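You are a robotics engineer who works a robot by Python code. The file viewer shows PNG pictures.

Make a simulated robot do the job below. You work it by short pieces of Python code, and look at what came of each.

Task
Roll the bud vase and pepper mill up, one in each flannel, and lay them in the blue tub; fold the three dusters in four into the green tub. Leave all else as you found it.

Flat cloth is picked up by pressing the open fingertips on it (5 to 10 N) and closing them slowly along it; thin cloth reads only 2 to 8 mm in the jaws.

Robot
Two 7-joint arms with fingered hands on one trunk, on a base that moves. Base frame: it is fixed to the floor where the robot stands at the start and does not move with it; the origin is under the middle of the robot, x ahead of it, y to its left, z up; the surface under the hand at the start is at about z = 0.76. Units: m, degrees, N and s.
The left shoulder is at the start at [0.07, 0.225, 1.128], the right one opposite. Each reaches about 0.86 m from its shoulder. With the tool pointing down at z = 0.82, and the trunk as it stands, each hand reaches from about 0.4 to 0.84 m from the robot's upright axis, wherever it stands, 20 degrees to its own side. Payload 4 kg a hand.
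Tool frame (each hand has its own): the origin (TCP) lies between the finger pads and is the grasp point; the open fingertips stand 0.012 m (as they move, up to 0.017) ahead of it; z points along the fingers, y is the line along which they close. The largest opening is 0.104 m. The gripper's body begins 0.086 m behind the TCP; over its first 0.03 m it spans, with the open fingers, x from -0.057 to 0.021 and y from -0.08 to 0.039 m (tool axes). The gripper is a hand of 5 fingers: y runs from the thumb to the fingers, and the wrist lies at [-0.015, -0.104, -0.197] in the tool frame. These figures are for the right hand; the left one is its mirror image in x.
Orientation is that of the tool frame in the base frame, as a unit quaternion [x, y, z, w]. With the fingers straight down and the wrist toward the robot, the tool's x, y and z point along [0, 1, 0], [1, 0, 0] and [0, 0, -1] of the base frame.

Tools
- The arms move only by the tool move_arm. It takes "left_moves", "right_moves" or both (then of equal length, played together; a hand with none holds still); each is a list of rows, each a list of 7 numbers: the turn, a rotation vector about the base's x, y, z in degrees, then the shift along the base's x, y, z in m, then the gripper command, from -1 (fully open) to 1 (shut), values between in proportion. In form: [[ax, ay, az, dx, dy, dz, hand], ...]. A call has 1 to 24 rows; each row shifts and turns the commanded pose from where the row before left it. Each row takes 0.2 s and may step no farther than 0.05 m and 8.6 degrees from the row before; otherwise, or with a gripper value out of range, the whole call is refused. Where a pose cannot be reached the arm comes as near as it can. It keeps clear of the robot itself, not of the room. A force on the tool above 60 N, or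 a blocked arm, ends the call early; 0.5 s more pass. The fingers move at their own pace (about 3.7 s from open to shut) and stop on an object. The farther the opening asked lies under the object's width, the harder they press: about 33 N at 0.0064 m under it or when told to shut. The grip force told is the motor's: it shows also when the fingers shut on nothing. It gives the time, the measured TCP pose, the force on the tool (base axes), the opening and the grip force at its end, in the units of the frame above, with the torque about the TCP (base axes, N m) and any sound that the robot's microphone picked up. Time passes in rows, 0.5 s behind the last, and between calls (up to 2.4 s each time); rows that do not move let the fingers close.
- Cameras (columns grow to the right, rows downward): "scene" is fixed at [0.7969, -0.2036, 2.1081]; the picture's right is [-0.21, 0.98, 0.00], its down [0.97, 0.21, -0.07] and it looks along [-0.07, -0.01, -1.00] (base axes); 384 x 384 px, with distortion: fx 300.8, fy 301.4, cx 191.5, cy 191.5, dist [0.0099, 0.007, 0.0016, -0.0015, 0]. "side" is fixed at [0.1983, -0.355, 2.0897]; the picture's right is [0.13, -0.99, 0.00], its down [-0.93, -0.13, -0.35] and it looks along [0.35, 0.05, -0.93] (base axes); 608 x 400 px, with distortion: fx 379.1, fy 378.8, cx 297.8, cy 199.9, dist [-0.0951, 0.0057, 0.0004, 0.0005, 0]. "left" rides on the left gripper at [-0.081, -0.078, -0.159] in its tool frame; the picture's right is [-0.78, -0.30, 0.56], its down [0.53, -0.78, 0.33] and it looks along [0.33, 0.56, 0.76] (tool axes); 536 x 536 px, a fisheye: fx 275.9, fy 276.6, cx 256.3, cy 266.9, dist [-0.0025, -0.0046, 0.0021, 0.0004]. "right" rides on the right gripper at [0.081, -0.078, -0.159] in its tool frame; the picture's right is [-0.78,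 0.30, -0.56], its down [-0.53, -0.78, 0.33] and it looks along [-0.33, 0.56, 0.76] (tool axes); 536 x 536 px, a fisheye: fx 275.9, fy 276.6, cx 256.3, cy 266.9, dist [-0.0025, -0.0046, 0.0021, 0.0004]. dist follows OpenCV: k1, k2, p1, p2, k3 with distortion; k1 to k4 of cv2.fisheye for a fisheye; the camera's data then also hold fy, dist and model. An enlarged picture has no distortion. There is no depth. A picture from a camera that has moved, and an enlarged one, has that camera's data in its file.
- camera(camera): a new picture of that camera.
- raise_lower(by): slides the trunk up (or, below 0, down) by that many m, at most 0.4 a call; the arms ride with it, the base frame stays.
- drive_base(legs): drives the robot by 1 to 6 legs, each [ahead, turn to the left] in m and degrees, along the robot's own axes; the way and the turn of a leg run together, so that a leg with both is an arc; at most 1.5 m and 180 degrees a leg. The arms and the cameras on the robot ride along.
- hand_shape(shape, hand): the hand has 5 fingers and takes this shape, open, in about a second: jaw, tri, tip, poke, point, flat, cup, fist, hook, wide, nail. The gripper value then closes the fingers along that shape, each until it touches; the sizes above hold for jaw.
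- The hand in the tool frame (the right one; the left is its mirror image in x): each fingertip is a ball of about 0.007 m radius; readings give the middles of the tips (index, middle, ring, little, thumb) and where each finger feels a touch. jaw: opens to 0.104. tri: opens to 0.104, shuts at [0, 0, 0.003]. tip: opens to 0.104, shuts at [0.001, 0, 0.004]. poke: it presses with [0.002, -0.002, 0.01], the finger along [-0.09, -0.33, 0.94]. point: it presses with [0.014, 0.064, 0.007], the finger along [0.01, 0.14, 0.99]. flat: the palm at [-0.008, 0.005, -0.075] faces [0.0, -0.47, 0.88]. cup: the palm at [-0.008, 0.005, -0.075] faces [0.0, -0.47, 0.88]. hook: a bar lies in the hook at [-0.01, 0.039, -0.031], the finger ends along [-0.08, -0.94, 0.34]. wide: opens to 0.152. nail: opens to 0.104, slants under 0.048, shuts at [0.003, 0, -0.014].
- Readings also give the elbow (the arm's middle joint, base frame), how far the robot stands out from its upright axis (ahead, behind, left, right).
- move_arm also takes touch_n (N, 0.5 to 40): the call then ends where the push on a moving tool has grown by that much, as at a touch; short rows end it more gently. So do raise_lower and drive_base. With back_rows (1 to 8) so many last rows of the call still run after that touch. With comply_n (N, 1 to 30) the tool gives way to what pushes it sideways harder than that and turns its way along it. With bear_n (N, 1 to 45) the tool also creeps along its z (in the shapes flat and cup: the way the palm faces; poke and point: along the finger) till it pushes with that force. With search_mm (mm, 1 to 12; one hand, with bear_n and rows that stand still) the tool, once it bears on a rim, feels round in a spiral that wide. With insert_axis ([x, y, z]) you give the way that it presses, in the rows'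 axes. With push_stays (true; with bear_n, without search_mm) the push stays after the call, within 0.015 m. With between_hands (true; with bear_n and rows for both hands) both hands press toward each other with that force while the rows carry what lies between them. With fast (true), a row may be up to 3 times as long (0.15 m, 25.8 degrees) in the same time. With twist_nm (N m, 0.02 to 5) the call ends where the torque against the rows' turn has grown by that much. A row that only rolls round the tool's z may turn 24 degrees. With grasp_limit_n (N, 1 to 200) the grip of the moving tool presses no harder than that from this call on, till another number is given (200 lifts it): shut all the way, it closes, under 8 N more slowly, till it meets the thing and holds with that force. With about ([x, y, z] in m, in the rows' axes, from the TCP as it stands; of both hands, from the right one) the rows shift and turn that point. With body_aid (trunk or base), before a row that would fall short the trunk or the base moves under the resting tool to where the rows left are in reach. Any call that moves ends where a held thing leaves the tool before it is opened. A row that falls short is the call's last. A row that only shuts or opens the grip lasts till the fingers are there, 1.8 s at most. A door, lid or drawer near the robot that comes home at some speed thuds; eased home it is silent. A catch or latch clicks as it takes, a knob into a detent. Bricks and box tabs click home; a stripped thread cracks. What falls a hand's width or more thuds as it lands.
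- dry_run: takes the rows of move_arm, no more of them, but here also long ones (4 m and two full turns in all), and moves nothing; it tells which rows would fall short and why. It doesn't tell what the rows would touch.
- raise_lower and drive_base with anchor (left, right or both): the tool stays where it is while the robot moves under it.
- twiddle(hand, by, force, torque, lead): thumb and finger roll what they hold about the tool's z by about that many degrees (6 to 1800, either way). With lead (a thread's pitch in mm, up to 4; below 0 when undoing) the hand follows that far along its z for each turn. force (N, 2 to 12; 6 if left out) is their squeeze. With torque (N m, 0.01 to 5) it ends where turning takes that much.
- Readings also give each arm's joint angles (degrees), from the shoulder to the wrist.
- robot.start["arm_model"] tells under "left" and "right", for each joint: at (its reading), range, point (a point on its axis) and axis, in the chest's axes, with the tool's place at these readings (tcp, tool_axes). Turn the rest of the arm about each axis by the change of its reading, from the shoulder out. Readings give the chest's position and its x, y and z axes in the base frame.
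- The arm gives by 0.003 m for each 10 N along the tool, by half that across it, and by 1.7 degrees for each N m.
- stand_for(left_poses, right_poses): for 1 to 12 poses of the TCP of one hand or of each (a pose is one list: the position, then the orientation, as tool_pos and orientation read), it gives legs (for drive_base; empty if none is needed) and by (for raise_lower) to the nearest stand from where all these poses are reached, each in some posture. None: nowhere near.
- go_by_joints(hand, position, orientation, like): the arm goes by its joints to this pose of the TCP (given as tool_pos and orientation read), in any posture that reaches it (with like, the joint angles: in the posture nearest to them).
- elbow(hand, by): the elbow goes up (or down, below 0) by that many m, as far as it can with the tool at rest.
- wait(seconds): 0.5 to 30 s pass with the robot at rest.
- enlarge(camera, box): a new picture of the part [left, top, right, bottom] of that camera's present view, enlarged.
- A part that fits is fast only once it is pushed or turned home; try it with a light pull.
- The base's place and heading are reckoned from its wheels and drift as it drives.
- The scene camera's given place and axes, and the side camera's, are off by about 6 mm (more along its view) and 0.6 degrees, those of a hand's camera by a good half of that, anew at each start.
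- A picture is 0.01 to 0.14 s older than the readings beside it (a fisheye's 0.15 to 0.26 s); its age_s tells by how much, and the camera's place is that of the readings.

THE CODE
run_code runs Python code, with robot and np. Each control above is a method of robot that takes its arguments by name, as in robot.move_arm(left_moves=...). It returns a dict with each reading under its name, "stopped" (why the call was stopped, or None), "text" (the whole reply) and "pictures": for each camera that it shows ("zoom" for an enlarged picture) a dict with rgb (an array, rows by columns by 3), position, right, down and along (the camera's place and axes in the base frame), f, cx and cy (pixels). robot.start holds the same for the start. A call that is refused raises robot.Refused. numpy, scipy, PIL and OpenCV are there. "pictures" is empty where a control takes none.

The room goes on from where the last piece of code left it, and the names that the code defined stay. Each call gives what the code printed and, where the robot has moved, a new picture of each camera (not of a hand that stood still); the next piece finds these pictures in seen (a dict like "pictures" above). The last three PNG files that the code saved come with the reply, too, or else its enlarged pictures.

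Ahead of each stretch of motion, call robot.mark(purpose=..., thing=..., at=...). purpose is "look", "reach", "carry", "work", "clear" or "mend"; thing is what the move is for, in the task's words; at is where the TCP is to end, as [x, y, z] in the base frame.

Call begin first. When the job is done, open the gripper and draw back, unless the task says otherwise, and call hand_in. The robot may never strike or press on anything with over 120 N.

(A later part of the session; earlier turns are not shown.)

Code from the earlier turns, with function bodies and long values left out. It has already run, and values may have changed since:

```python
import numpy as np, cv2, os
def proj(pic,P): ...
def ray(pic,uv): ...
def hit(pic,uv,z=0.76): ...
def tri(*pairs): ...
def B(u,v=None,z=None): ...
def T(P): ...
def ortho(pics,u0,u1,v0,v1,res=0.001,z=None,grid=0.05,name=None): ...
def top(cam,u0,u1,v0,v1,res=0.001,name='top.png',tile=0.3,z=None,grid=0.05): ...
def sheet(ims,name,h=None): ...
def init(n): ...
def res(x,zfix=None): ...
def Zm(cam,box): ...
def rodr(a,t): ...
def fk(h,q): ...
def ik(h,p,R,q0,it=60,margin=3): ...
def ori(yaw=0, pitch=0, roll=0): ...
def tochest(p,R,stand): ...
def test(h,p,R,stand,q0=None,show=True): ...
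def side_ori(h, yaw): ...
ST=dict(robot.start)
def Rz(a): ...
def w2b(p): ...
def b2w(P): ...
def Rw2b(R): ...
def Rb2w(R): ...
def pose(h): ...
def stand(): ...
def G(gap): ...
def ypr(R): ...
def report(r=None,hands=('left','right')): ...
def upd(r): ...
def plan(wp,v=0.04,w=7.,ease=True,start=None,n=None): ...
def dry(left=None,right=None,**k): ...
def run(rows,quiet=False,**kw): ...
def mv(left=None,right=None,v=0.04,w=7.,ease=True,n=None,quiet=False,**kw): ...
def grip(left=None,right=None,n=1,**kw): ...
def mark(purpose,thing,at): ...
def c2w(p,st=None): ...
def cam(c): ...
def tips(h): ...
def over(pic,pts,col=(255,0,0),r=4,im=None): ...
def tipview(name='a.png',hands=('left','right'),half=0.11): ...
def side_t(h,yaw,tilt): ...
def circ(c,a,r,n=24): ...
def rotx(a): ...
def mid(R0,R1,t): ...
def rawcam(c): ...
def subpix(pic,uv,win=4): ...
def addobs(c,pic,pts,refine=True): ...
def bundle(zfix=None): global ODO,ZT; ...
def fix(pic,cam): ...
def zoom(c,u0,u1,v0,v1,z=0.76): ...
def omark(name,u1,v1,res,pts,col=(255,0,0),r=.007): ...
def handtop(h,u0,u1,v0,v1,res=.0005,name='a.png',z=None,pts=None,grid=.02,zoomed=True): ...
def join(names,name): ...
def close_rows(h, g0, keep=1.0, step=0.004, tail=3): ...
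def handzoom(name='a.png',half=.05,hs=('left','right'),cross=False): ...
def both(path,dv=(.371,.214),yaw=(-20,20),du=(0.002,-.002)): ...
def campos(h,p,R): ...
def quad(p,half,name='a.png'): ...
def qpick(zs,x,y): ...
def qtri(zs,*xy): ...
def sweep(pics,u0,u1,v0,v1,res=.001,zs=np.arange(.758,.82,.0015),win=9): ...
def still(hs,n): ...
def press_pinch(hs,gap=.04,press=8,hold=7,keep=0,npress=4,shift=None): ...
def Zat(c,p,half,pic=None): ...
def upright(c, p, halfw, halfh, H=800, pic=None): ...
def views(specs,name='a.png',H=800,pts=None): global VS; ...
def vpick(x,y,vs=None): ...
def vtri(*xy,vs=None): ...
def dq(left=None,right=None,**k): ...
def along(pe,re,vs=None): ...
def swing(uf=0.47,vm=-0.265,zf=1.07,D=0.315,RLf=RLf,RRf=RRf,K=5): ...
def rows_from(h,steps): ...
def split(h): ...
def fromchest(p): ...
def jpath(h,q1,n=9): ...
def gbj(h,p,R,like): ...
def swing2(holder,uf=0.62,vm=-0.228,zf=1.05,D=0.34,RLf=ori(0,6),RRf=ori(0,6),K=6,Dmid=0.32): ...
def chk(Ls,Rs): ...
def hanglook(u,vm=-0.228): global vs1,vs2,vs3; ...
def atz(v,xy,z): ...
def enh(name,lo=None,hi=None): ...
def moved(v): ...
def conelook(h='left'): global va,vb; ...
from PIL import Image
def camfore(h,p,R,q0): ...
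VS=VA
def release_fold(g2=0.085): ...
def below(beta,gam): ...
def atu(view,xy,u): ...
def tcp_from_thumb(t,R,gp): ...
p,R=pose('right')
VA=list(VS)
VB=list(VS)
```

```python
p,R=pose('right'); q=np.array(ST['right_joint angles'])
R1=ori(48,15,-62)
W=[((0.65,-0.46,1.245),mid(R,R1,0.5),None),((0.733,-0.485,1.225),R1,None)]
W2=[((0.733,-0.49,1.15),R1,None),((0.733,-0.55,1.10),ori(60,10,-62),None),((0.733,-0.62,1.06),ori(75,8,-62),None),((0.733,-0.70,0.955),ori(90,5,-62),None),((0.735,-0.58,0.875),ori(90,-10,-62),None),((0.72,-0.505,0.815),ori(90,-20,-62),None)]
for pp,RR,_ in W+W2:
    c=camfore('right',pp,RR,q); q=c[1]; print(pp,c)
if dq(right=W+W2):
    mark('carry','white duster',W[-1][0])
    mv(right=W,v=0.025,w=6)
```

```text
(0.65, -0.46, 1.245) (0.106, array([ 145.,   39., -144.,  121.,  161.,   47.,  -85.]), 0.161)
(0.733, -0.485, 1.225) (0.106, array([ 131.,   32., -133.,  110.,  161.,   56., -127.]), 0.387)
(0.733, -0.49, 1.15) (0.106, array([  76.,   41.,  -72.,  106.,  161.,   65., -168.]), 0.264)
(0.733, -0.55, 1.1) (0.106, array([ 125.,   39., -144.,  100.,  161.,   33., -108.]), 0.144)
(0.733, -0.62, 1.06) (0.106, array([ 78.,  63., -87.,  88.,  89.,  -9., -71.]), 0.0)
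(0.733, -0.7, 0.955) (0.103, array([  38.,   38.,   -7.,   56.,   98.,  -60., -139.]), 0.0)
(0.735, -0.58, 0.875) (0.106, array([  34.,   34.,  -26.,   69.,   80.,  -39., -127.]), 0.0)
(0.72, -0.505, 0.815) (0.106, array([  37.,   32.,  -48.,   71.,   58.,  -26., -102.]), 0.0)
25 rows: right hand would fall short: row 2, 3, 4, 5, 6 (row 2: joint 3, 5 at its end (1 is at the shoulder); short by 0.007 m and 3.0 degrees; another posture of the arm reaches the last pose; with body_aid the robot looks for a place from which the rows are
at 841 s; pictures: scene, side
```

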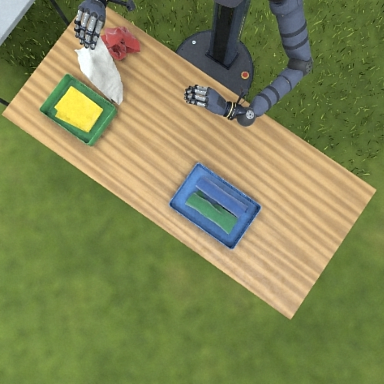

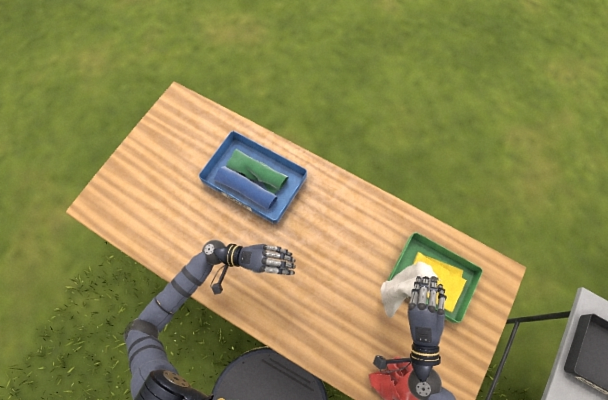

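```python
p,R=pose('right')
views([('left',p+[0,0,-0.35],0.11,0.09),('scene',p+[0,0,-0.33],0.13,0.13),('side',p+[0,0,-0.33],0.13,0.13)],'a.png',520)
VA=list(VS)
views([('left',p+[0,0,-0.18],0.13,0.24),('right',p+[0,0,-0.12],0.12,0.2)],'b.png',700)
```

```text
[635, 520, 520]
[379, 420]
at 841 s; pictures: a.png, b.png
```

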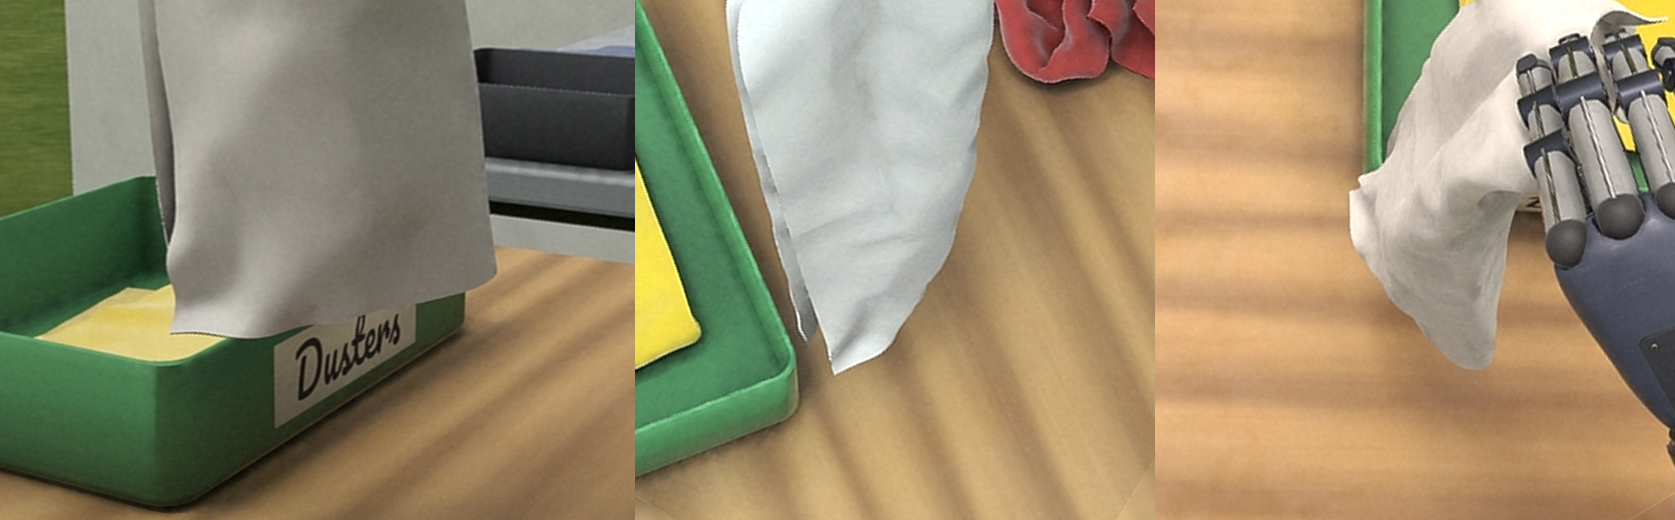

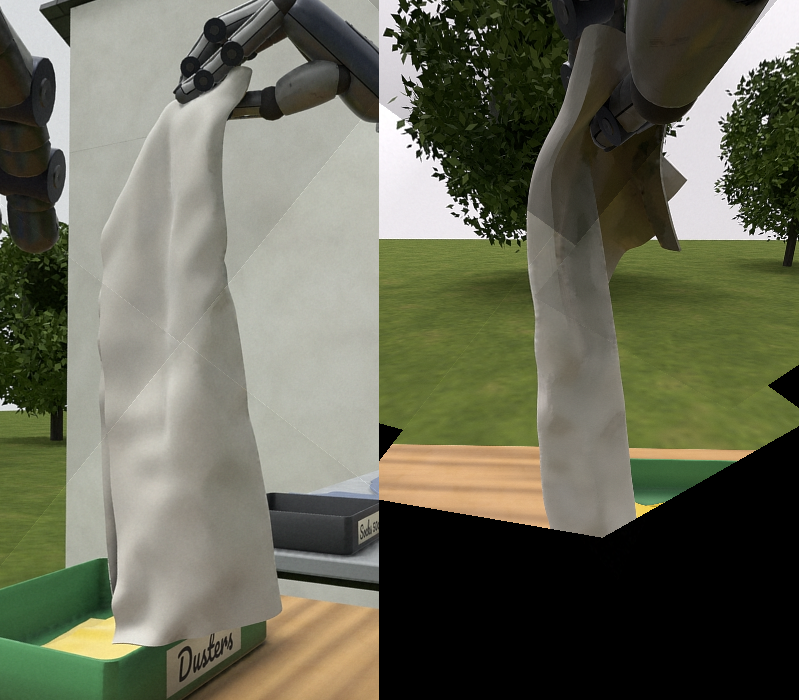

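```python
q0=np.array(ST['right_joint angles'])
for yaw in (35,45,55,65,75):
    for pit,rol in ((60,-53),(45,-55),(30,-58),(15,-62),(45,-40),(60,-40),(75,-50)):
        RR=ori(yaw,pit,rol)
        o=[]
        for pp in ((0.733,-0.485,1.225),(0.733,-0.49,1.15)):
            q,e,m=test('right',np.array(pp),RR,stand(),q0,show=False); o.append((round(e,3),round(m),q.round()))
        print(yaw,pit,rol,o)
```

```text
35 60 -53 [(np.float64(0.0), 12, array([  65.,   37.,  -62.,  102.,  152.,   63., -124.])), (np.float64(0.0), 23, array([  56.,   36.,  -61.,   99.,  141.,   61., -117.]))]
35 45 -55 [(np.float64(0.039), 3, array([  61.,   30.,  -48.,  102.,  161.,   65., -155.])), (np.float64(0.0), 4, array([  65.,   38.,  -67.,  101.,  160.,   65., -134.]))]
35 30 -58 [(np.float64(0.115), 3, array([  63.,   26.,  -44.,  100.,  161.,   73., -169.])), (np.float64(0.047), 3, array([  53.,   26.,  -44.,  100.,  161.,   67., -169.]))]
35 15 -62 [(np.float64(0.214), 3, array([  71.,   27.,  -52.,   98.,  161.,   81., -169.])), (np.float64(0.147), 3, array([  64.,   28.,  -54.,   98.,  161.,   76., -169.]))]
35 45 -40 [(np.float64(0.214), 3, array([  78.,   45.,  -68.,  106.,  161.,   58., -135.])), (np.float64(0.111), 3, array([  79.,   47.,  -82.,  104.,  161.,   54., -119.]))]
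35 60 -40 [(np.float64(0.011), 3, array([  79.,   47.,  -78.,  104.,  161.,   54., -107.])), (np.float64(0.0), 15, array([  66.,   46.,  -74.,  102.,  149.,   52., -102.]))]
35 75 -50 [(np.float64(0.0), 32, array([  56.,   34.,  -56.,   99.,  132.,   59., -106.])), (np.float64(0.0), 44, array([ 48.,  33., -55.,  95., 120.,  57., -97.]))]
45 60 -53 [(np.float64(0.0), 9, array([  76.,   46.,  -77.,  103.,  155.,   54., -109.])), (np.float64(0.0), 22, array([  62.,   45.,  -71.,  101.,  142.,   52., -104.]))]
45 45 -55 [(np.float64(0.116), 3, array([  82.,   46.,  -78.,  105.,  161.,   56., -131.])), (np.float64(0.011), 3, array([  77.,   46.,  -85.,  103.,  161.,   55., -119.]))]
45 30 -58 [(np.float64(0.217), 3, array([  66.,   35.,  -50.,  106.,  161.,   65., -169.])), (np.float64(0.152), 3, array([  70.,   42.,  -69.,  104.,  161.,   59., -152.]))]
45 15 -62 [(np.float64(0.295), 3, array([  75.,   36.,  -58.,  106.,  161.,   72., -169.])), (np.float64(0.218), 3, array([  67.,   37.,  -60.,  104.,  161.,   67., -169.]))]
45 45 -40 [(np.float64(0.097), 3, array([ 134.,   35., -144.,  102.,  161.,   40.,  -67.])), (np.float64(0.033), 3, array([ 108.,   48., -121.,  102.,  161.,   41.,  -87.]))]
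45 60 -40 [(np.float64(0.0), 7, array([ 92.,  52., -95., 103., 157.,  42., -89.])), (np.float64(0.0), 20, array([ 74.,  51., -84., 100., 144.,  41., -87.]))]
45 75 -50 [(np.float64(0.0), 30, array([ 61.,  42., -63., 100., 134.,  51., -94.])), (np.float64(0.0), 44, array([ 51.,  40., -60.,  96., 120.,  50., -85.]))]
55 60 -53 [(np.float64(0.0), 14, array([ 85.,  51., -89., 102., 150.,  43., -94.])), (np.float64(0.0), 28, array([ 67.,  50., -78., 100., 136.,  41., -90.]))]
55 45 -55 [(np.float64(0.047), 3, array([ 114.,   47., -121.,  103.,  161.,   43.,  -96.])), (np.float64(0.0), 7, array([  89.,   51., -100.,  102.,  157.,   42., -104.]))]
55 30 -58 [(np.float64(0.195), 3, array([ 137.,   31., -144.,  104.,  161.,   41.,  -89.])), (np.float64(0.091), 3, array([ 116.,   41., -131.,  103.,  161.,   45., -103.]))]
55 15 -62 [(np.float64(0.348), 3, array([ 141.,   25., -144.,  107.,  161.,   42., -108.])), (np.float64(0.226), 3, array([ 124.,   34., -139.,  105.,  161.,   46., -118.]))]
55 45 -40 [(np.float64(0.0), 6, array([ 125.,   47., -132.,   98.,  158.,   24.,  -71.])), (np.float64(0.0), 13, array([ 105.,   52., -117.,   98.,  151.,   26.,  -78.]))]
55 60 -40 [(np.float64(0.0), 21, array([ 95.,  55., -99.,  99., 143.,  29., -72.])), (np.float64(0.0), 35, array([ 73.,  54., -83.,  97., 129.,  27., -70.]))]
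55 75 -50 [(np.float64(0.0), 35, array([ 65.,  48., -68.,  99., 129.,  41., -79.])), (np.float64(0.0), 49, array([ 53.,  45., -63.,  95., 113.,  41., -70.]))]
65 60 -53 [(np.float64(0.0), 27, array([ 86.,  55., -90.,  99., 137.,  30., -77.])), (np.float64(0.0), 43, array([ 65.,  53., -74.,  96., 121.,  27., -73.]))]
65 45 -55 [(np.float64(0.0), 11, array([ 112.,   51., -118.,  100.,  153.,   28.,  -86.])), (np.float64(0.0), 21, array([  91.,   54., -102.,   99.,  143.,   29.,  -88.]))]
65 30 -58 [(np.float64(0.013), 3, array([ 133.,   38., -144.,  100.,  161.,   28.,  -83.])), (np.float64(0.0), 4, array([ 113.,   47., -127.,  100.,  160.,   30.,  -99.]))]
65 15 -62 [(np.float64(0.248), 3, array([ 144.,   28., -144.,  103.,  161.,   26.,  -91.])), (np.float64(0.124), 3, array([ 130.,   33., -144.,  101.,  161.,   32.,  -98.]))]
65 45 -40 [(np.float64(0.0), 30, array([ 114.,   53., -117.,   92.,  125.,    9.,  -48.])), (np.float64(0.0), 45, array([  93.,   55., -101.,   92.,  119.,    9.,  -54.]))]
65 60 -40 [(np.float64(0.0), 50, array([ 81.,  56., -80.,  93., 114.,  11., -48.])), (np.float64(0.0), 53, array([ 56.,  51., -56.,  91.,  77.,   7., -27.]))]
65 75 -50 [(np.float64(0.0), 48, array([ 63.,  50., -65.,  96., 115.,  29., -60.])), (np.float64(0.0), 53, array([ 53.,  48., -62.,  91.,  97.,  32., -48.]))]
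75 60 -53 [(np.float64(0.0), 51, array([ 70.,  54., -67.,  93., 106.,  10., -53.])), (np.float64(0.0), 54, array([ 58.,  52., -62.,  90.,  78.,  15., -32.]))]
75 45 -55 [(np.float64(0.0), 39, array([ 102.,   55., -104.,   95.,  125.,   13.,  -65.])), (np.float64(0.0), 51, array([ 77.,  56., -83.,  93., 112.,  11., -65.]))]
75 30 -58 [(np.float64(0.0), 15, array([ 124.,   48., -132.,   95.,  139.,   13.,  -73.])), (np.float64(0.0), 28, array([ 107.,   52., -119.,   95.,  135.,   15.,  -82.]))]
75 15 -62 [(np.float64(0.028), 3, array([ 136.,   38., -144.,   95.,  154.,   12.,  -87.])), (np.float64(0.0), 6, array([ 124.,   41., -141.,   97.,  150.,   18.,  -92.]))]
75 45 -40 [(np.float64(0.0), 57, array([ 68.,  48., -49.,  85., 107., -27., -59.])), (np.float64(0.0), 60, array([ 51.,  42., -33.,  84., 102., -31., -68.]))]
75 60 -40 [(np.float64(0.0), 56, array([ 48.,  33., -17.,  85.,  99., -33., -65.])), (np.float64(0.0), 62, array([ 74.,  54., -82.,  82.,  45.,  23.,  18.]))]
75 75 -50 [(np.float64(0.0), 54, array([ 60.,  50., -58.,  90.,  81.,  19., -24.])), (np.float64(0.0), 59, array([ 57.,  50., -66.,  85.,  73.,  30., -17.]))]
at 841 s; pictures: none, as the robot has not moved
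```

```python
p,R=pose('right'); q=np.array(ST['right_joint angles'])
R1=ori(42,62,-53)
W=[((0.66,-0.465,1.24),ori(60,62,-53),None),((0.725,-0.495,1.225),ori(47,62,-53),None),((0.733,-0.50,1.175),R1,None)]
W2=[((0.733,-0.505,1.14),R1,None),((0.733,-0.555,1.10),ori(55,58,-53),None),((0.733,-0.62,1.055),ori(75,50,-55),None),((0.733,-0.70,0.955),ori(90,25,-60),None),((0.735,-0.58,0.875),ori(90,-5,-62),None),((0.72,-0.505,0.815),ori(90,-20,-62),None)]
for pp,RR,_ in W+W2:
    c=camfore('right',pp,RR,q); q=c[1]; print(pp,c)
if dq(right=W+W2):
    mark('carry','white duster',W[-1][0])
    mv(right=W,v=0.022,w=5)
```

```text
(0.66, -0.465, 1.24) (0.106, array([ 88.,  58., -91., 118., 151.,  47., -93.]), 0.0)
(0.725, -0.495, 1.225) (0.106, array([  77.,   49.,  -80.,  105.,  152.,   53., -103.]), 0.0)
(0.733, -0.5, 1.175) (0.106, array([  62.,   44.,  -68.,  101.,  143.,   55., -108.]), 0.0)
(0.733, -0.505, 1.14) (0.106, array([  54.,   42.,  -61.,  100.,  137.,   51., -107.]), 0.0)
(0.733, -0.555, 1.1) (0.106, array([ 50.,  53., -60.,  95., 121.,  29., -83.]), 0.0)
(0.733, -0.62, 1.055) (0.106, array([ 58.,  60., -74.,  75.,  42.,  30.,   3.]), 0.0)
(0.733, -0.7, 0.955) (0.106, array([ 61.,  51., -78.,  40.,   3.,  56.,  17.]), 0.0)
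(0.735, -0.58, 0.875) (0.106, array([ 61.,  49., -86.,  66., -21.,  16.,  16.]), 0.0)
(0.72, -0.505, 0.815) (0.106, array([  70.,   38., -109.,   71.,  -11.,   -6.,    9.]), 0.0)
24 rows: every row is in reach
right p [ 0.7333 -0.4996  1.175 ] ypr [ 42.6  62.  -53.7] F [ 1.9  2.1 -0.5] gap 0.0000 gf 12.1 q [ 76.  46. -86. 101. 146.  61. -98.] elb [ 0.33 -0.75  1.17]
  > right joints allow a turn about the tool's z of: [230.0, -40.0]
at 844 s; pictures: scene, right, side
```

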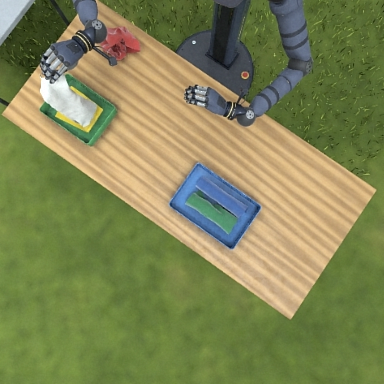

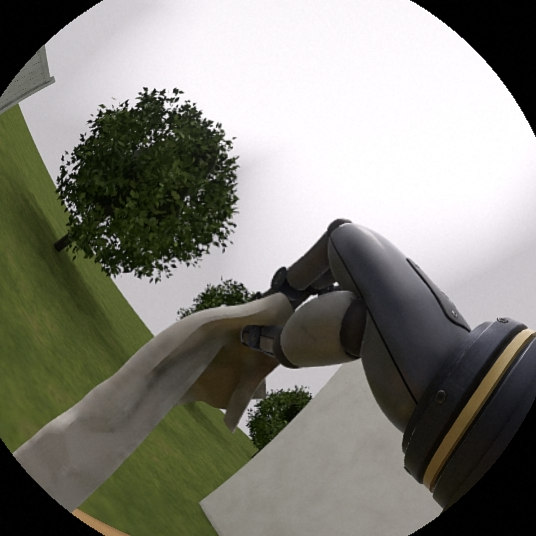

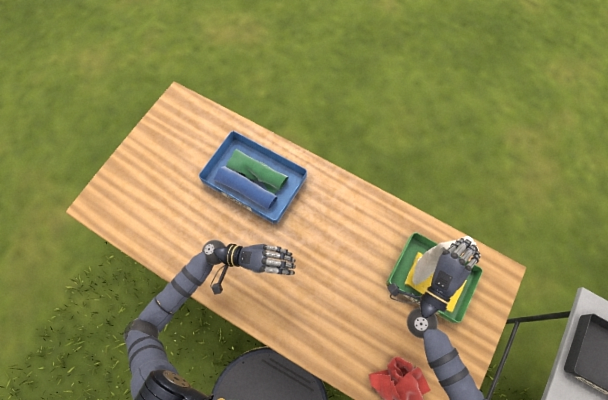

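```python
p,R=pose('right')
views([('left',p+[0,0,-0.33],0.11,0.09),('scene',p+[0,0,-0.35],0.13,0.13),('side',p+[0,0,-0.35],0.13,0.13)],'a.png',520)
VA=list(VS)
views([('left',p+[0,0,-0.18],0.13,0.24),('right',p+[0,0,-0.12],0.12,0.2)],'b.png',700)
```

```text
[635, 520, 520]
[379, 420]
at 844 s; pictures: a.png, b.png
```

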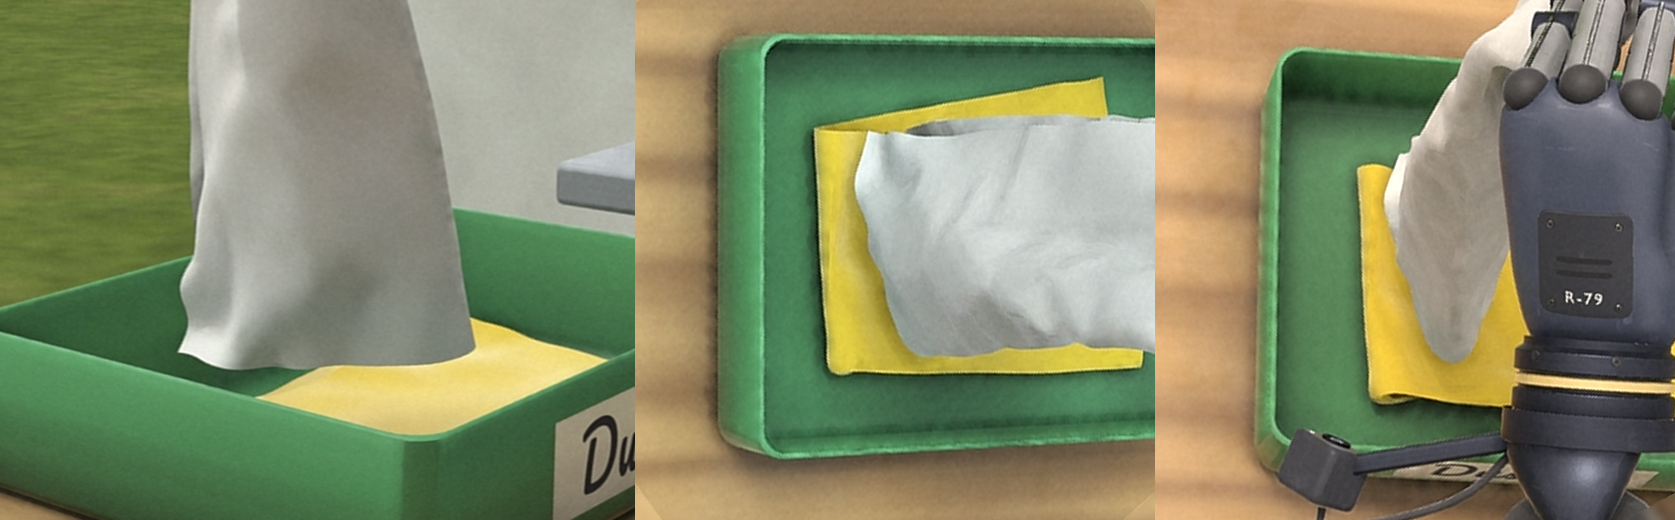

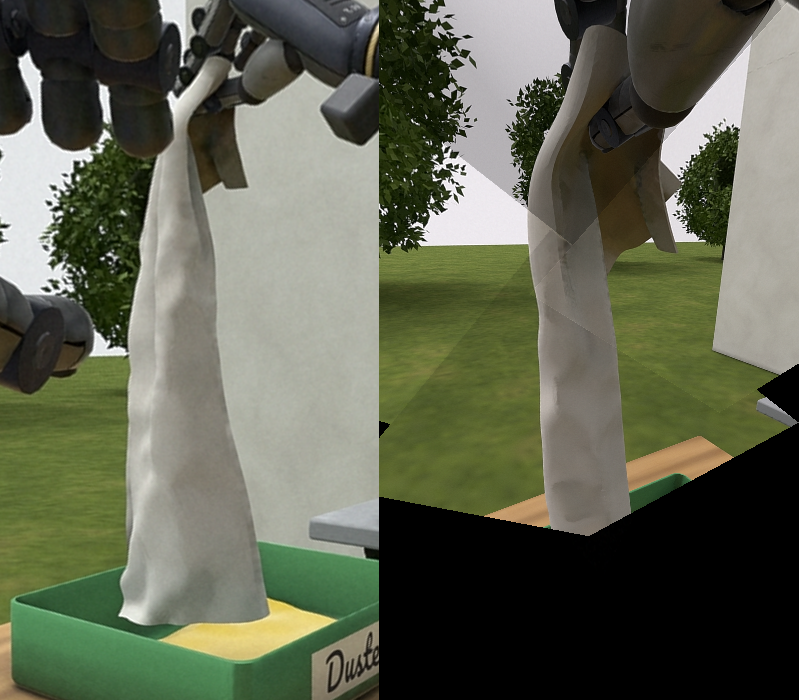

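```python
print('far'); vtri((178,350),(868,132),vs=VA[:2])
print('near'); vtri((474,350),(1455-520,362),vs=[VA[0],VA[2]])
print('bulge'); vtri((225,368),(857,195),vs=VA[:2])
for xy in ((815,130),(830,372),(1141,367),(1103,78)):
    print(atz(VA[1],(xy[0]-635,xy[1]),0.772))
```

```text
far
[ 0.7968 -0.4961  0.8013] [0. 0.]
near
[ 0.6831 -0.5221  0.8167] [0.0006 0.0006]
bulge
[ 0.7656 -0.4886  0.8025] [0.0009 0.0009]
[ 0.798 -0.48   0.772]
[ 0.673 -0.488  0.772]
[ 0.668 -0.674  0.772]
[ 0.825 -0.649  0.772]
at 844 s; pictures: none, as the robot has not moved
```

```python
p,R=pose('right'); q=np.array(ST['right_joint angles'])
R1=ori(32,66,-53)
W=[((0.729,-0.474,1.155),R1,None),((0.729,-0.478,1.133),R1,None),((0.728,-0.505,1.115),ori(38,64,-53),None),((0.727,-0.55,1.09),ori(52,60,-53),None),((0.724,-0.62,1.045),ori(72,50,-55),None),((0.722,-0.688,0.965),ori(88,28,-60),None)]
W2=[((0.72,-0.64,0.92),ori(90,10,-62),None),((0.72,-0.58,0.875),ori(90,-5,-62),None),((0.72,-0.505,0.815),ori(90,-20,-62),None)]
for pp,RR,_ in W+W2:
    c=camfore('right',pp,RR,q); q=c[1]; print(pp,c)
if dq(right=W+W2):
    mark('work','white duster',W[-1][0])
    mv(right=W,v=0.018,w=5)
    top('scene',0.6,0.88,-0.72,-0.42,res=0.0005,name='top.png',z=0.776)
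    views([('left',(0.735,-0.6,0.88),0.17,0.15),('side',(0.735,-0.57,0.8),0.15,0.15)],'a.png',600)
```

```text
(0.729, -0.474, 1.155) (0.106, array([  50.,   29.,  -55.,   97.,  130.,   63., -116.]), 0.0)
(0.729, -0.478, 1.133) (0.106, array([  42.,   25.,  -47.,   96.,  124.,   56., -118.]), 0.0)
(0.728, -0.505, 1.115) (0.106, array([  40.,   33.,  -46.,   98.,  127.,   48., -112.]), 0.0)
(0.727, -0.55, 1.09) (0.106, array([ 41.,  49., -50.,  96., 121.,  30., -90.]), 0.0)
(0.724, -0.62, 1.045) (0.106, array([ 52.,  61., -67.,  80.,  48.,  26.,  -6.]), 0.0)
(0.722, -0.688, 0.965) (0.106, array([ 59.,  56., -77.,  52.,   8.,  49.,  16.]), 0.0)
(0.72, -0.64, 0.92) (0.106, array([ 56.,  55., -75.,  63.,  -8.,  33.,  12.]), 0.0)
(0.72, -0.58, 0.875) (0.106, array([ 59.,  51., -83.,  71., -26.,  14.,  20.]), 0.0)
(0.72, -0.505, 0.815) (0.106, array([  70.,   38., -110.,   71.,  -15.,   -6.,   13.]), 0.0)
21 rows: every row is in reach
right p [ 0.7214 -0.6887  0.9656] ypr [ 87.4  27.9 -59.7] F [0.8 2.  0.3] gap 0.0000 gf 11.7 q [  79.   55. -118.   52.   41.   53.    1.] elb [ 0.29 -0.79  1.18]
  > right joints allow a turn about the tool's z of: [130.0, -200.0]
[680, 600]
at 849 s; pictures: scene, right, side, top.png, a.png
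```

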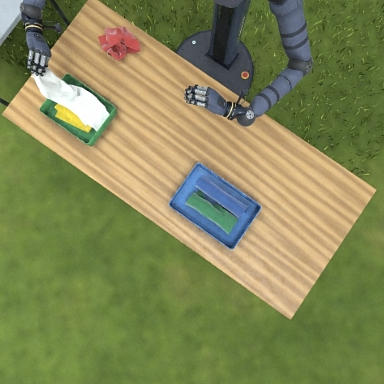

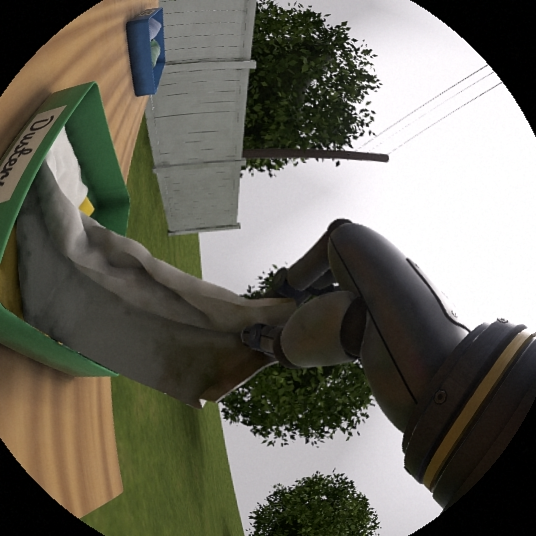

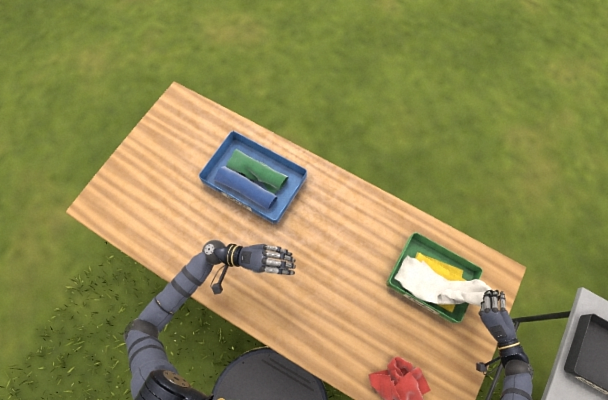

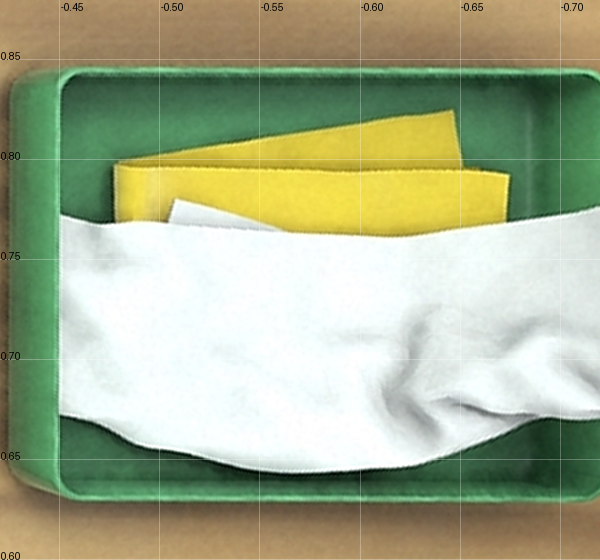

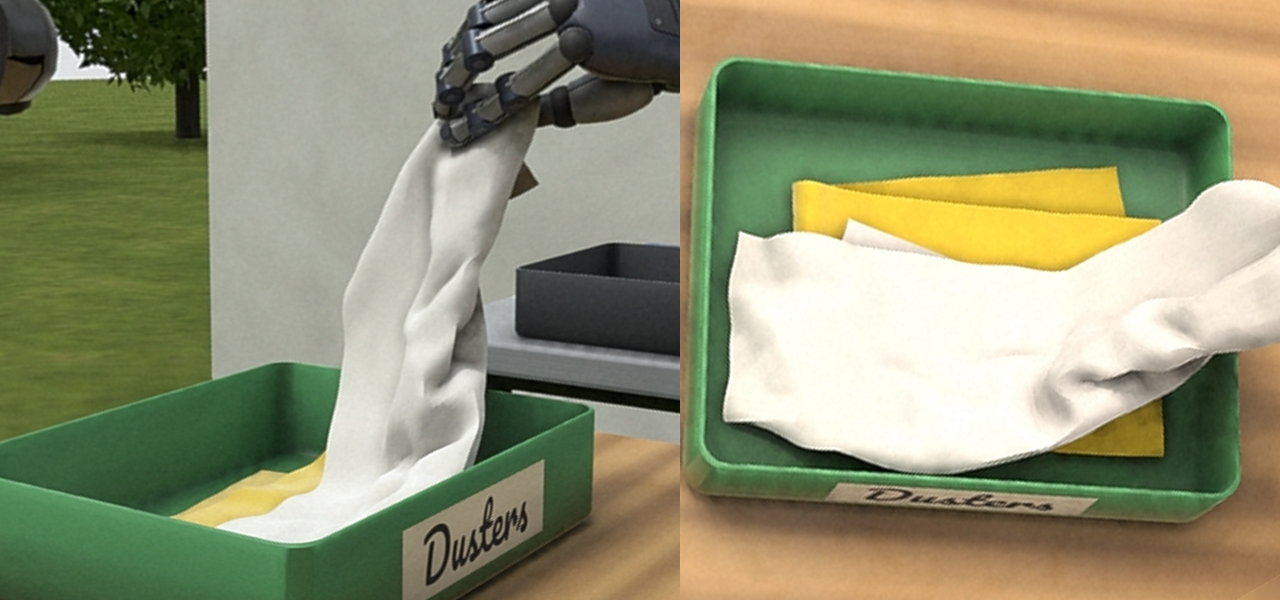

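```python
views([('side',(0.72,-0.50,0.78),0.085,0.095),('scene',(0.72,-0.50,0.78),0.085,0.095)],'a.png',800)
VA=list(VS)
Image.open('a.png').save('b.png')
im=np.array(Image.open('b.png')).astype(float); Image.fromarray(np.clip((im-150)*255/105,0,255).astype(np.uint8)).save('b.png')
views([('right',(0.72,-0.60,0.83),0.14,0.12),('left',(0.72,-0.56,0.81),0.11,0.07)],'c.png',560)
```

```text
[715, 715]
[653, 880]
at 849 s; pictures: a.png, b.png, c.png
```

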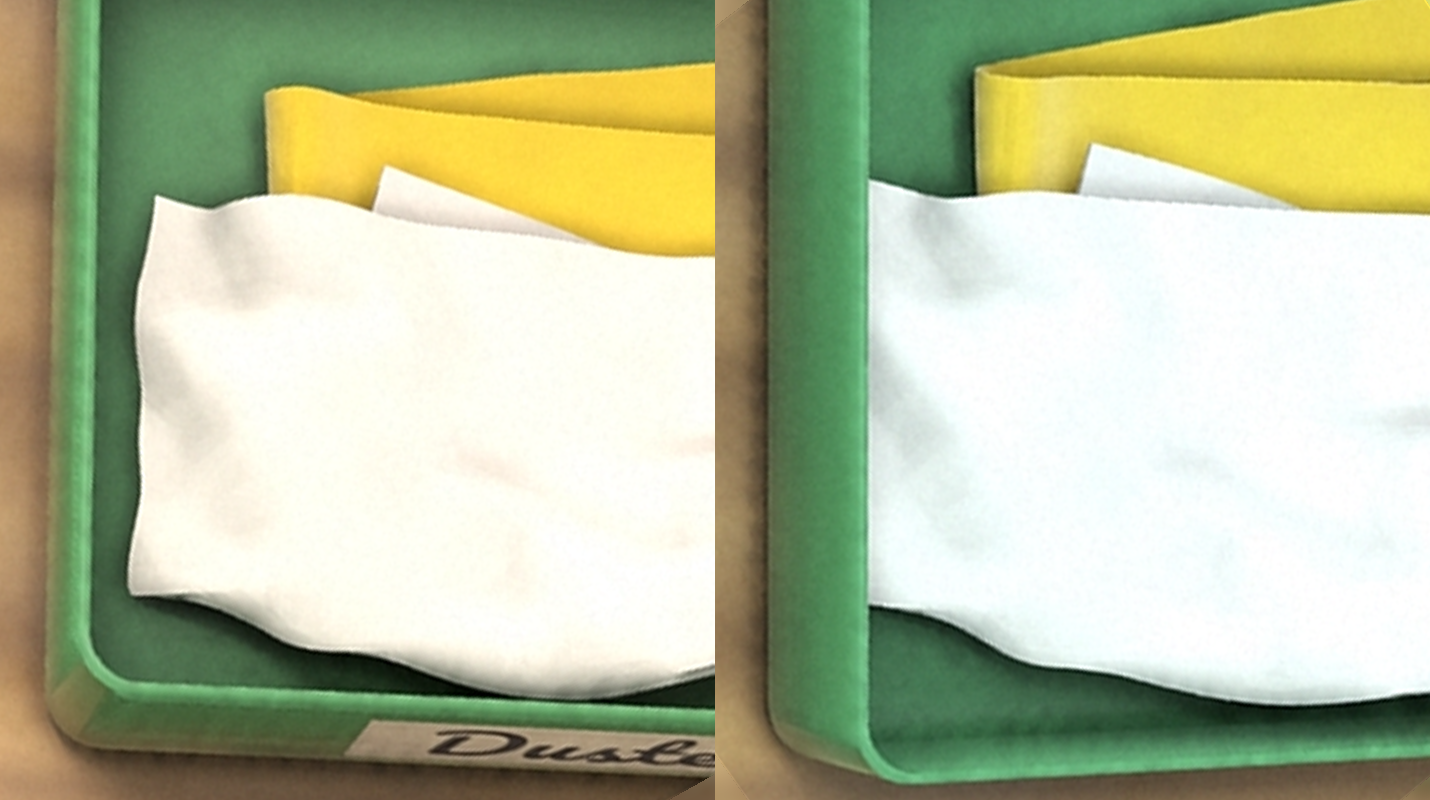

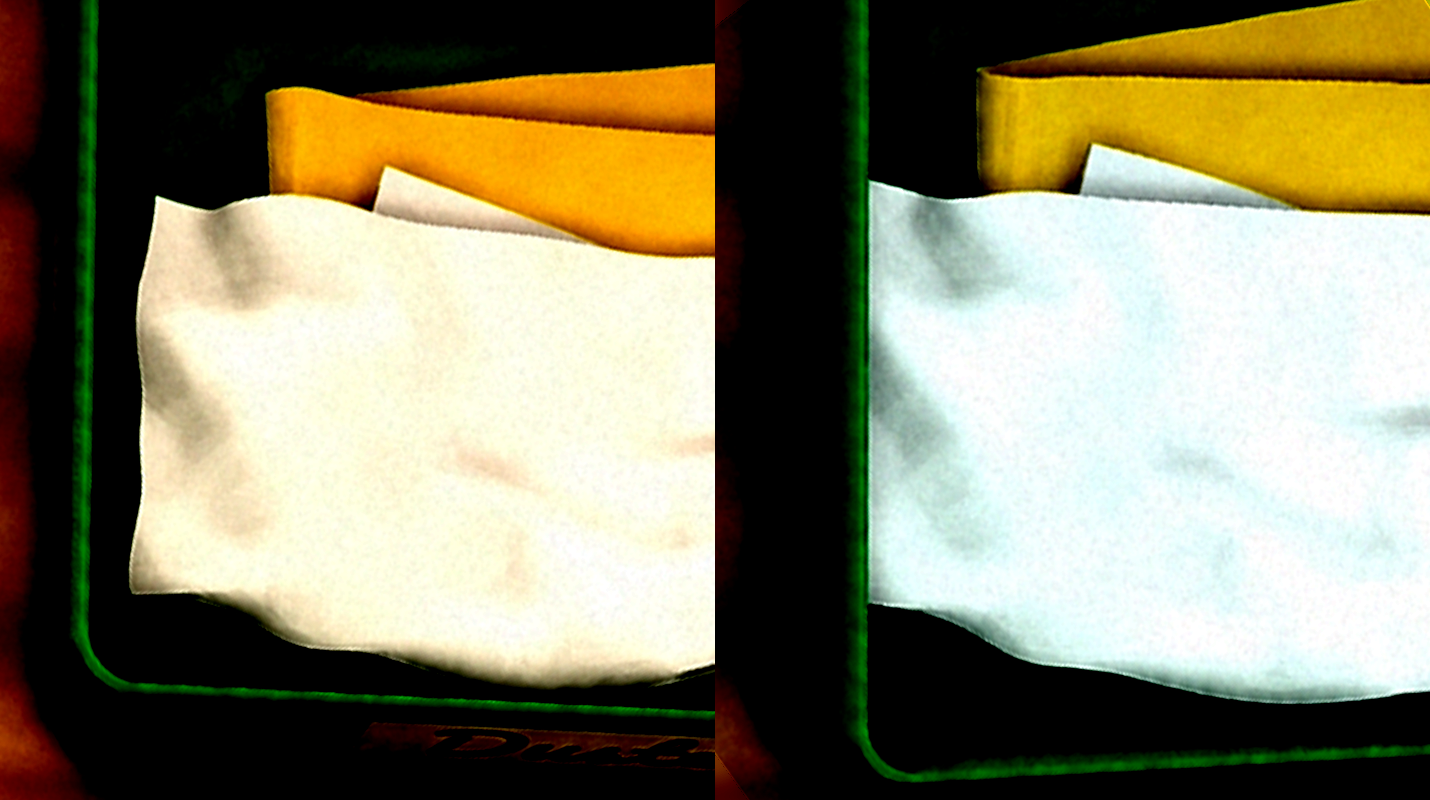

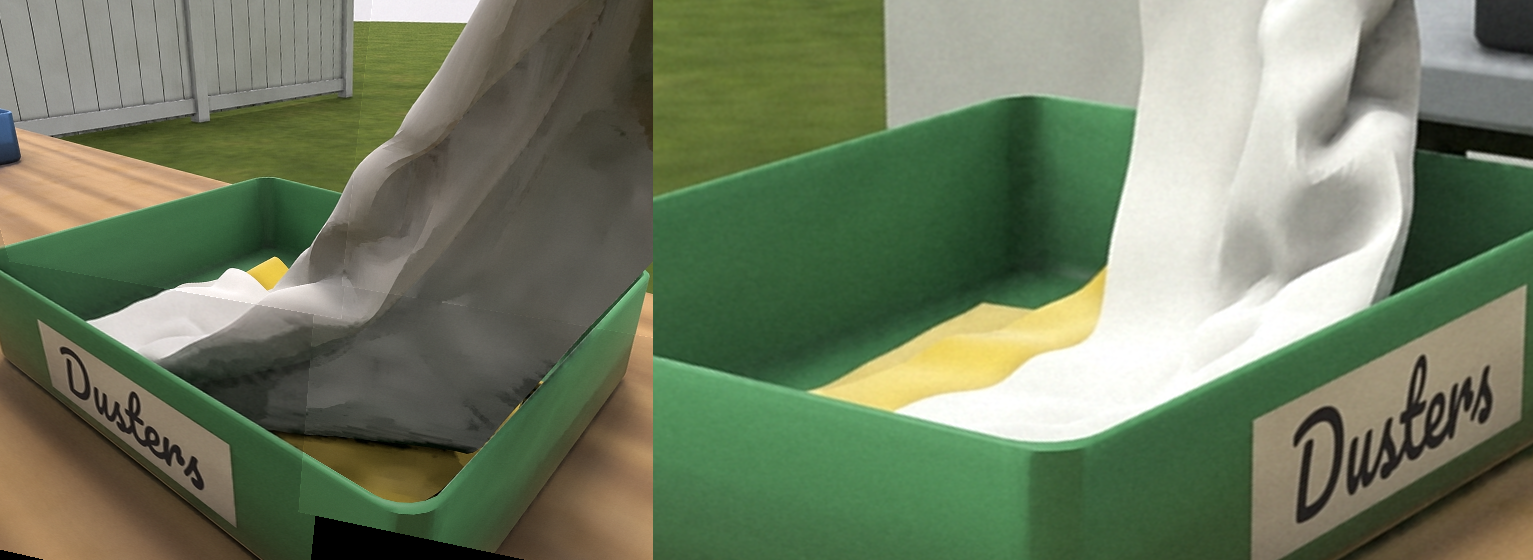

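```python
p,R=pose('right')
W=[((0.733,-0.745,0.968),ori(86,20,-60),None)]
if dq(right=W):
    mark('work','white duster',W[-1][0])
    mv(right=W,v=0.013,w=5)
    top('scene',0.6,0.88,-0.72,-0.42,res=0.0005,name='top.png',z=0.776)
    views([('left',(0.735,-0.62,0.88),0.17,0.15),('side',(0.735,-0.57,0.8),0.15,0.15)],'a.png',600)
    views([('right',(0.72,-0.64,0.85),0.16,0.13)],'c.png',560)
```

```text
2 rows: every row is in reach
right p [ 0.7337 -0.7447  0.9678] ypr [ 86.   20.2 -60.3] F [ 1.6  1.6 -0.9] gap 0.0000 gf 12.2 q [  80.   52. -120.   40.   35.   57.    6.] elb [ 0.3  -0.78  1.18]
  > right joints allow a turn about the tool's z of: [140.0, -200.0]
[680, 600]
[689]
at 852 s; pictures: scene, right, side, top.png, a.png, c.png
```

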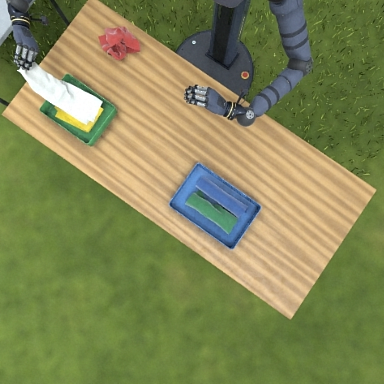

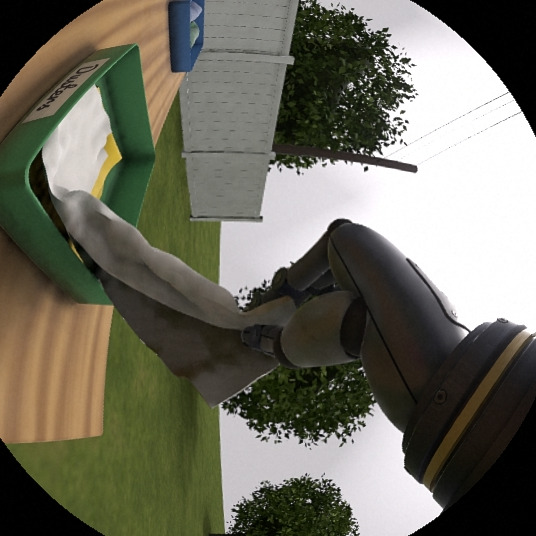

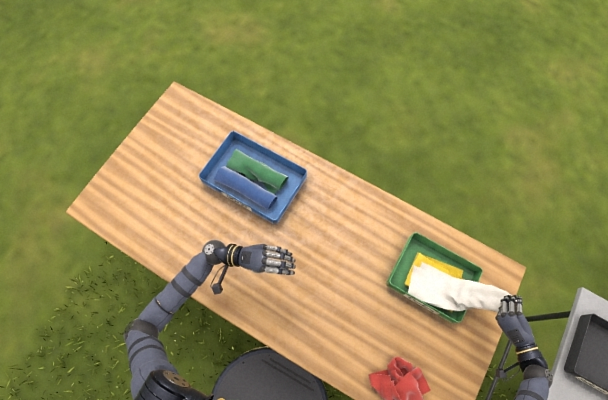

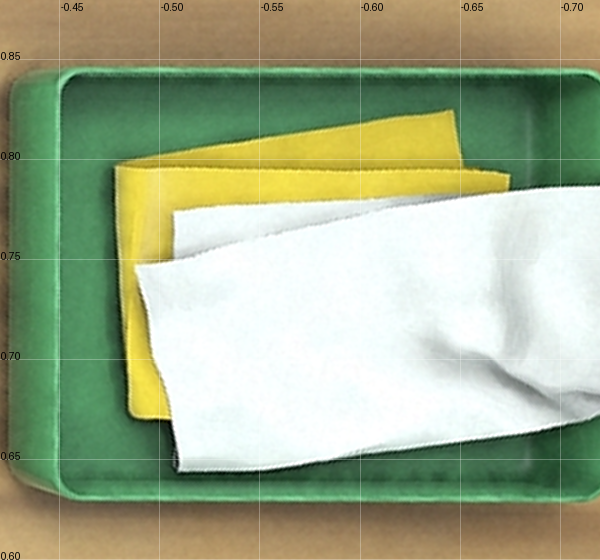

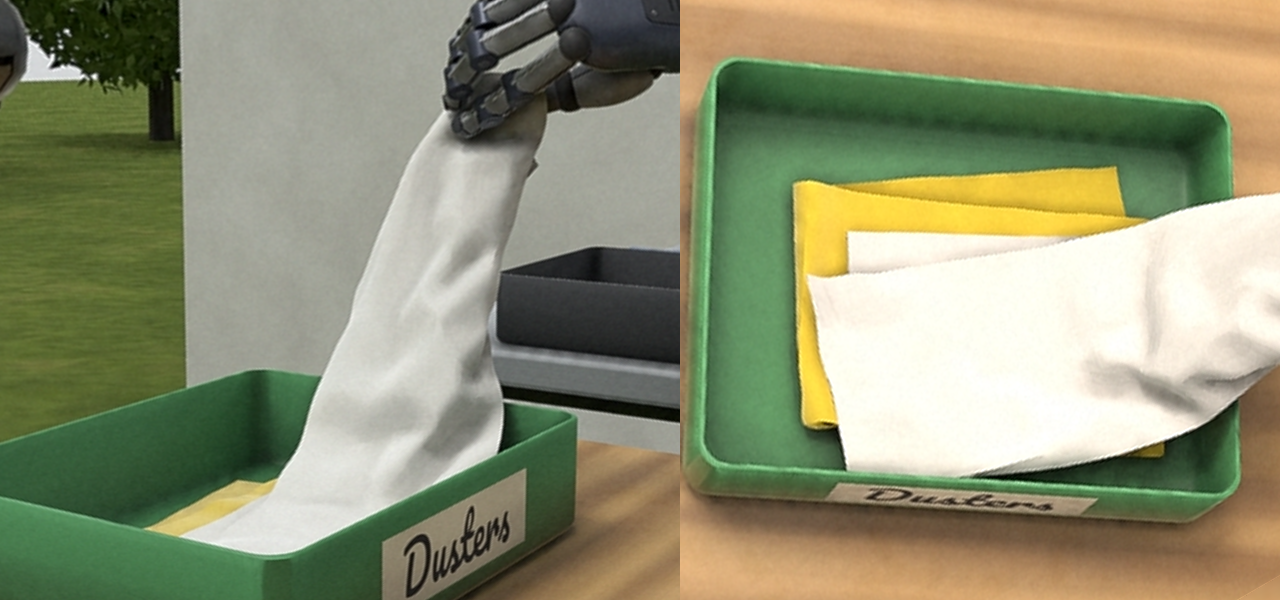

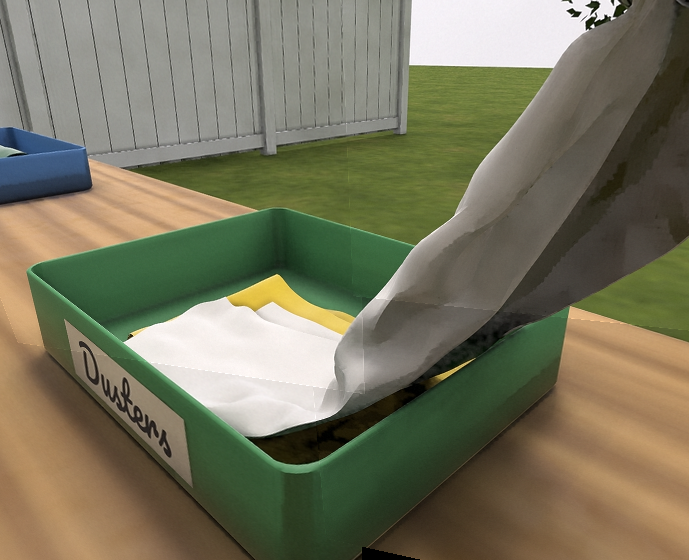

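```python
def handpts(h='right',op=0.0):
    P=[]
    for x in (0.022,-0.018,-0.056):
        for z,y0,y1 in ((0.008,-0.016-op/2,0.016+op/2),(-0.02,-0.03-op/2,0.035+op/2),(-0.045,-0.045-op/3,0.047+op/3),(-0.07,-0.06,0.047+op/5),(-0.095,-0.075,0.04),(-0.12,-0.085,0.02),(-0.16,-0.115,-0.03),(-0.2,-0.14,-0.065)):
            if x<-0.05 and z>-0.01: z=-0.01
            for y in np.linspace(y0,y1,5): P.append((x if h=='right' else -x,y,z))
    P=np.array(P).reshape(3,8,5,3); Q=[P[:,:-1]*(1-t)+P[:,1:]*t for t in np.linspace(0,1,6)]
    return np.vstack([q.reshape(-1,3) for q in Q])
def rimclear(p,R,h='right',op=0.):
    W=np.array(p)+handpts(h,op)@R.T
    u0,u1,v0,v1=0.635,0.84,-0.70,-0.434
    def seg(a,b):
        a=np.array(a);b=np.array(b);d=b-a;t=np.clip((W[:,:2]-a)@d/(d@d),0,1); hd=np.linalg.norm(W[:,:2]-a-t[:,None]*d,axis=1)
        return np.hypot(hd,np.maximum(W[:,2]-0.83,0)).min()
    return round(min(seg((u0,v0),(u0,v1)),seg((u1,v0),(u1,v1)),seg((u0,v0),(u1,v0)),seg((u0,v1),(u1,v1))),3), round(W[:,2].min(),3), campos(h,np.array(p),R).round(3)
q=np.array(ST['right_joint angles'])
W=[((0.726,-0.685,0.952),ori(90,10,-58),None),((0.716,-0.632,0.922),ori(90,-2,-54),None),((0.707,-0.582,0.886),ori(90,-12,-50),None),((0.702,-0.548,0.853),ori(90,-20,-45),None),((0.699,-0.526,0.828),ori(90,-25,-42),None)]
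for pp,RR,_ in W:
    c=camfore('right',pp,RR,q); q=c[1]; print(pp,c,rimclear(pp,RR),rimclear(pp,RR,op=0.03)[0])
dq(right=W)
```

```text
(0.726, -0.685, 0.952) (0.106, array([ 69.,  57., -89.,  56.,  -5.,  41.,  18.]), 0.0) (np.float64(0.097), np.float64(0.927), array([ 0.548, -0.765,  0.954])) 0.095
(0.716, -0.632, 0.922) (0.106, array([ 68.,  57., -87.,  70., -35.,  27.,  40.]), 0.0) (np.float64(0.087), np.float64(0.899), array([ 0.54 , -0.709,  0.953])) 0.079
(0.707, -0.582, 0.886) (0.106, array([ 70.,  52., -92.,  76., -74.,  21.,  77.]), 0.0) (np.float64(0.061), np.float64(0.861), array([ 0.533, -0.65 ,  0.941])) 0.059
(0.702, -0.548, 0.853) (0.106, array([  65.,   45.,  -85.,   75., -105.,   31.,  102.]), 0.0) (np.float64(0.03), np.float64(0.828), array([ 0.532, -0.602,  0.932])) 0.027
(0.699, -0.526, 0.828) (0.105, array([  61.,   39.,  -80.,   73., -117.,   38.,  108.]), 0.0) (np.float64(0.009), np.float64(0.803), array([ 0.532, -0.57 ,  0.919])) 0.007
9 rows: every row is in reach
at 852 s; pictures: scene, side
```

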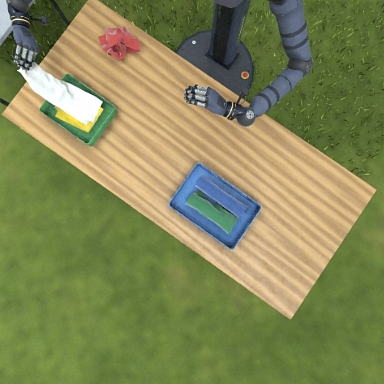

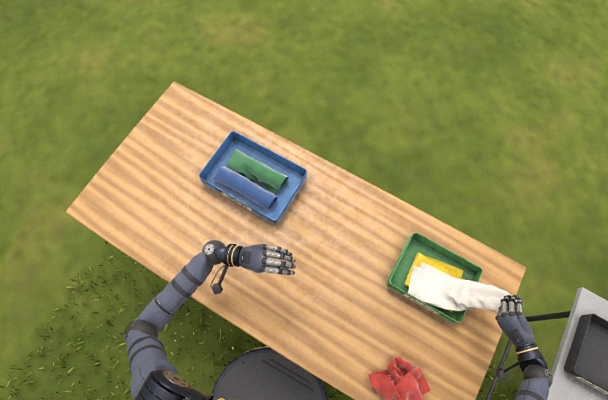

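```python
mark('work','white duster',W[3][0])
mv(right=W[:4],v=0.02,w=5)
top('scene',0.6,0.88,-0.72,-0.42,res=0.0005,name='top.png',z=0.776)
views([('left',(0.72,-0.58,0.83),0.14,0.1),('side',(0.735,-0.57,0.8),0.15,0.15)],'a.png',600)
views([('right',(0.72,-0.6,0.82),0.12,0.09)],'c.png',560)
```

```text
right p [ 0.7014 -0.5476  0.8535] ypr [ 90.3 -20.  -44.9] F [ 2.5  1.  -0.1] gap 0.0000 gf 11.6 q [  98.   32. -147.   75.   20.    3.   16.] elb [ 0.38 -0.69  1.25]
  > right joints allow a turn about the tool's z of: [180.0, 0.0]
[840, 600]
[746]
at 856 s; pictures: scene, right, side, top.png, a.png, c.png
```

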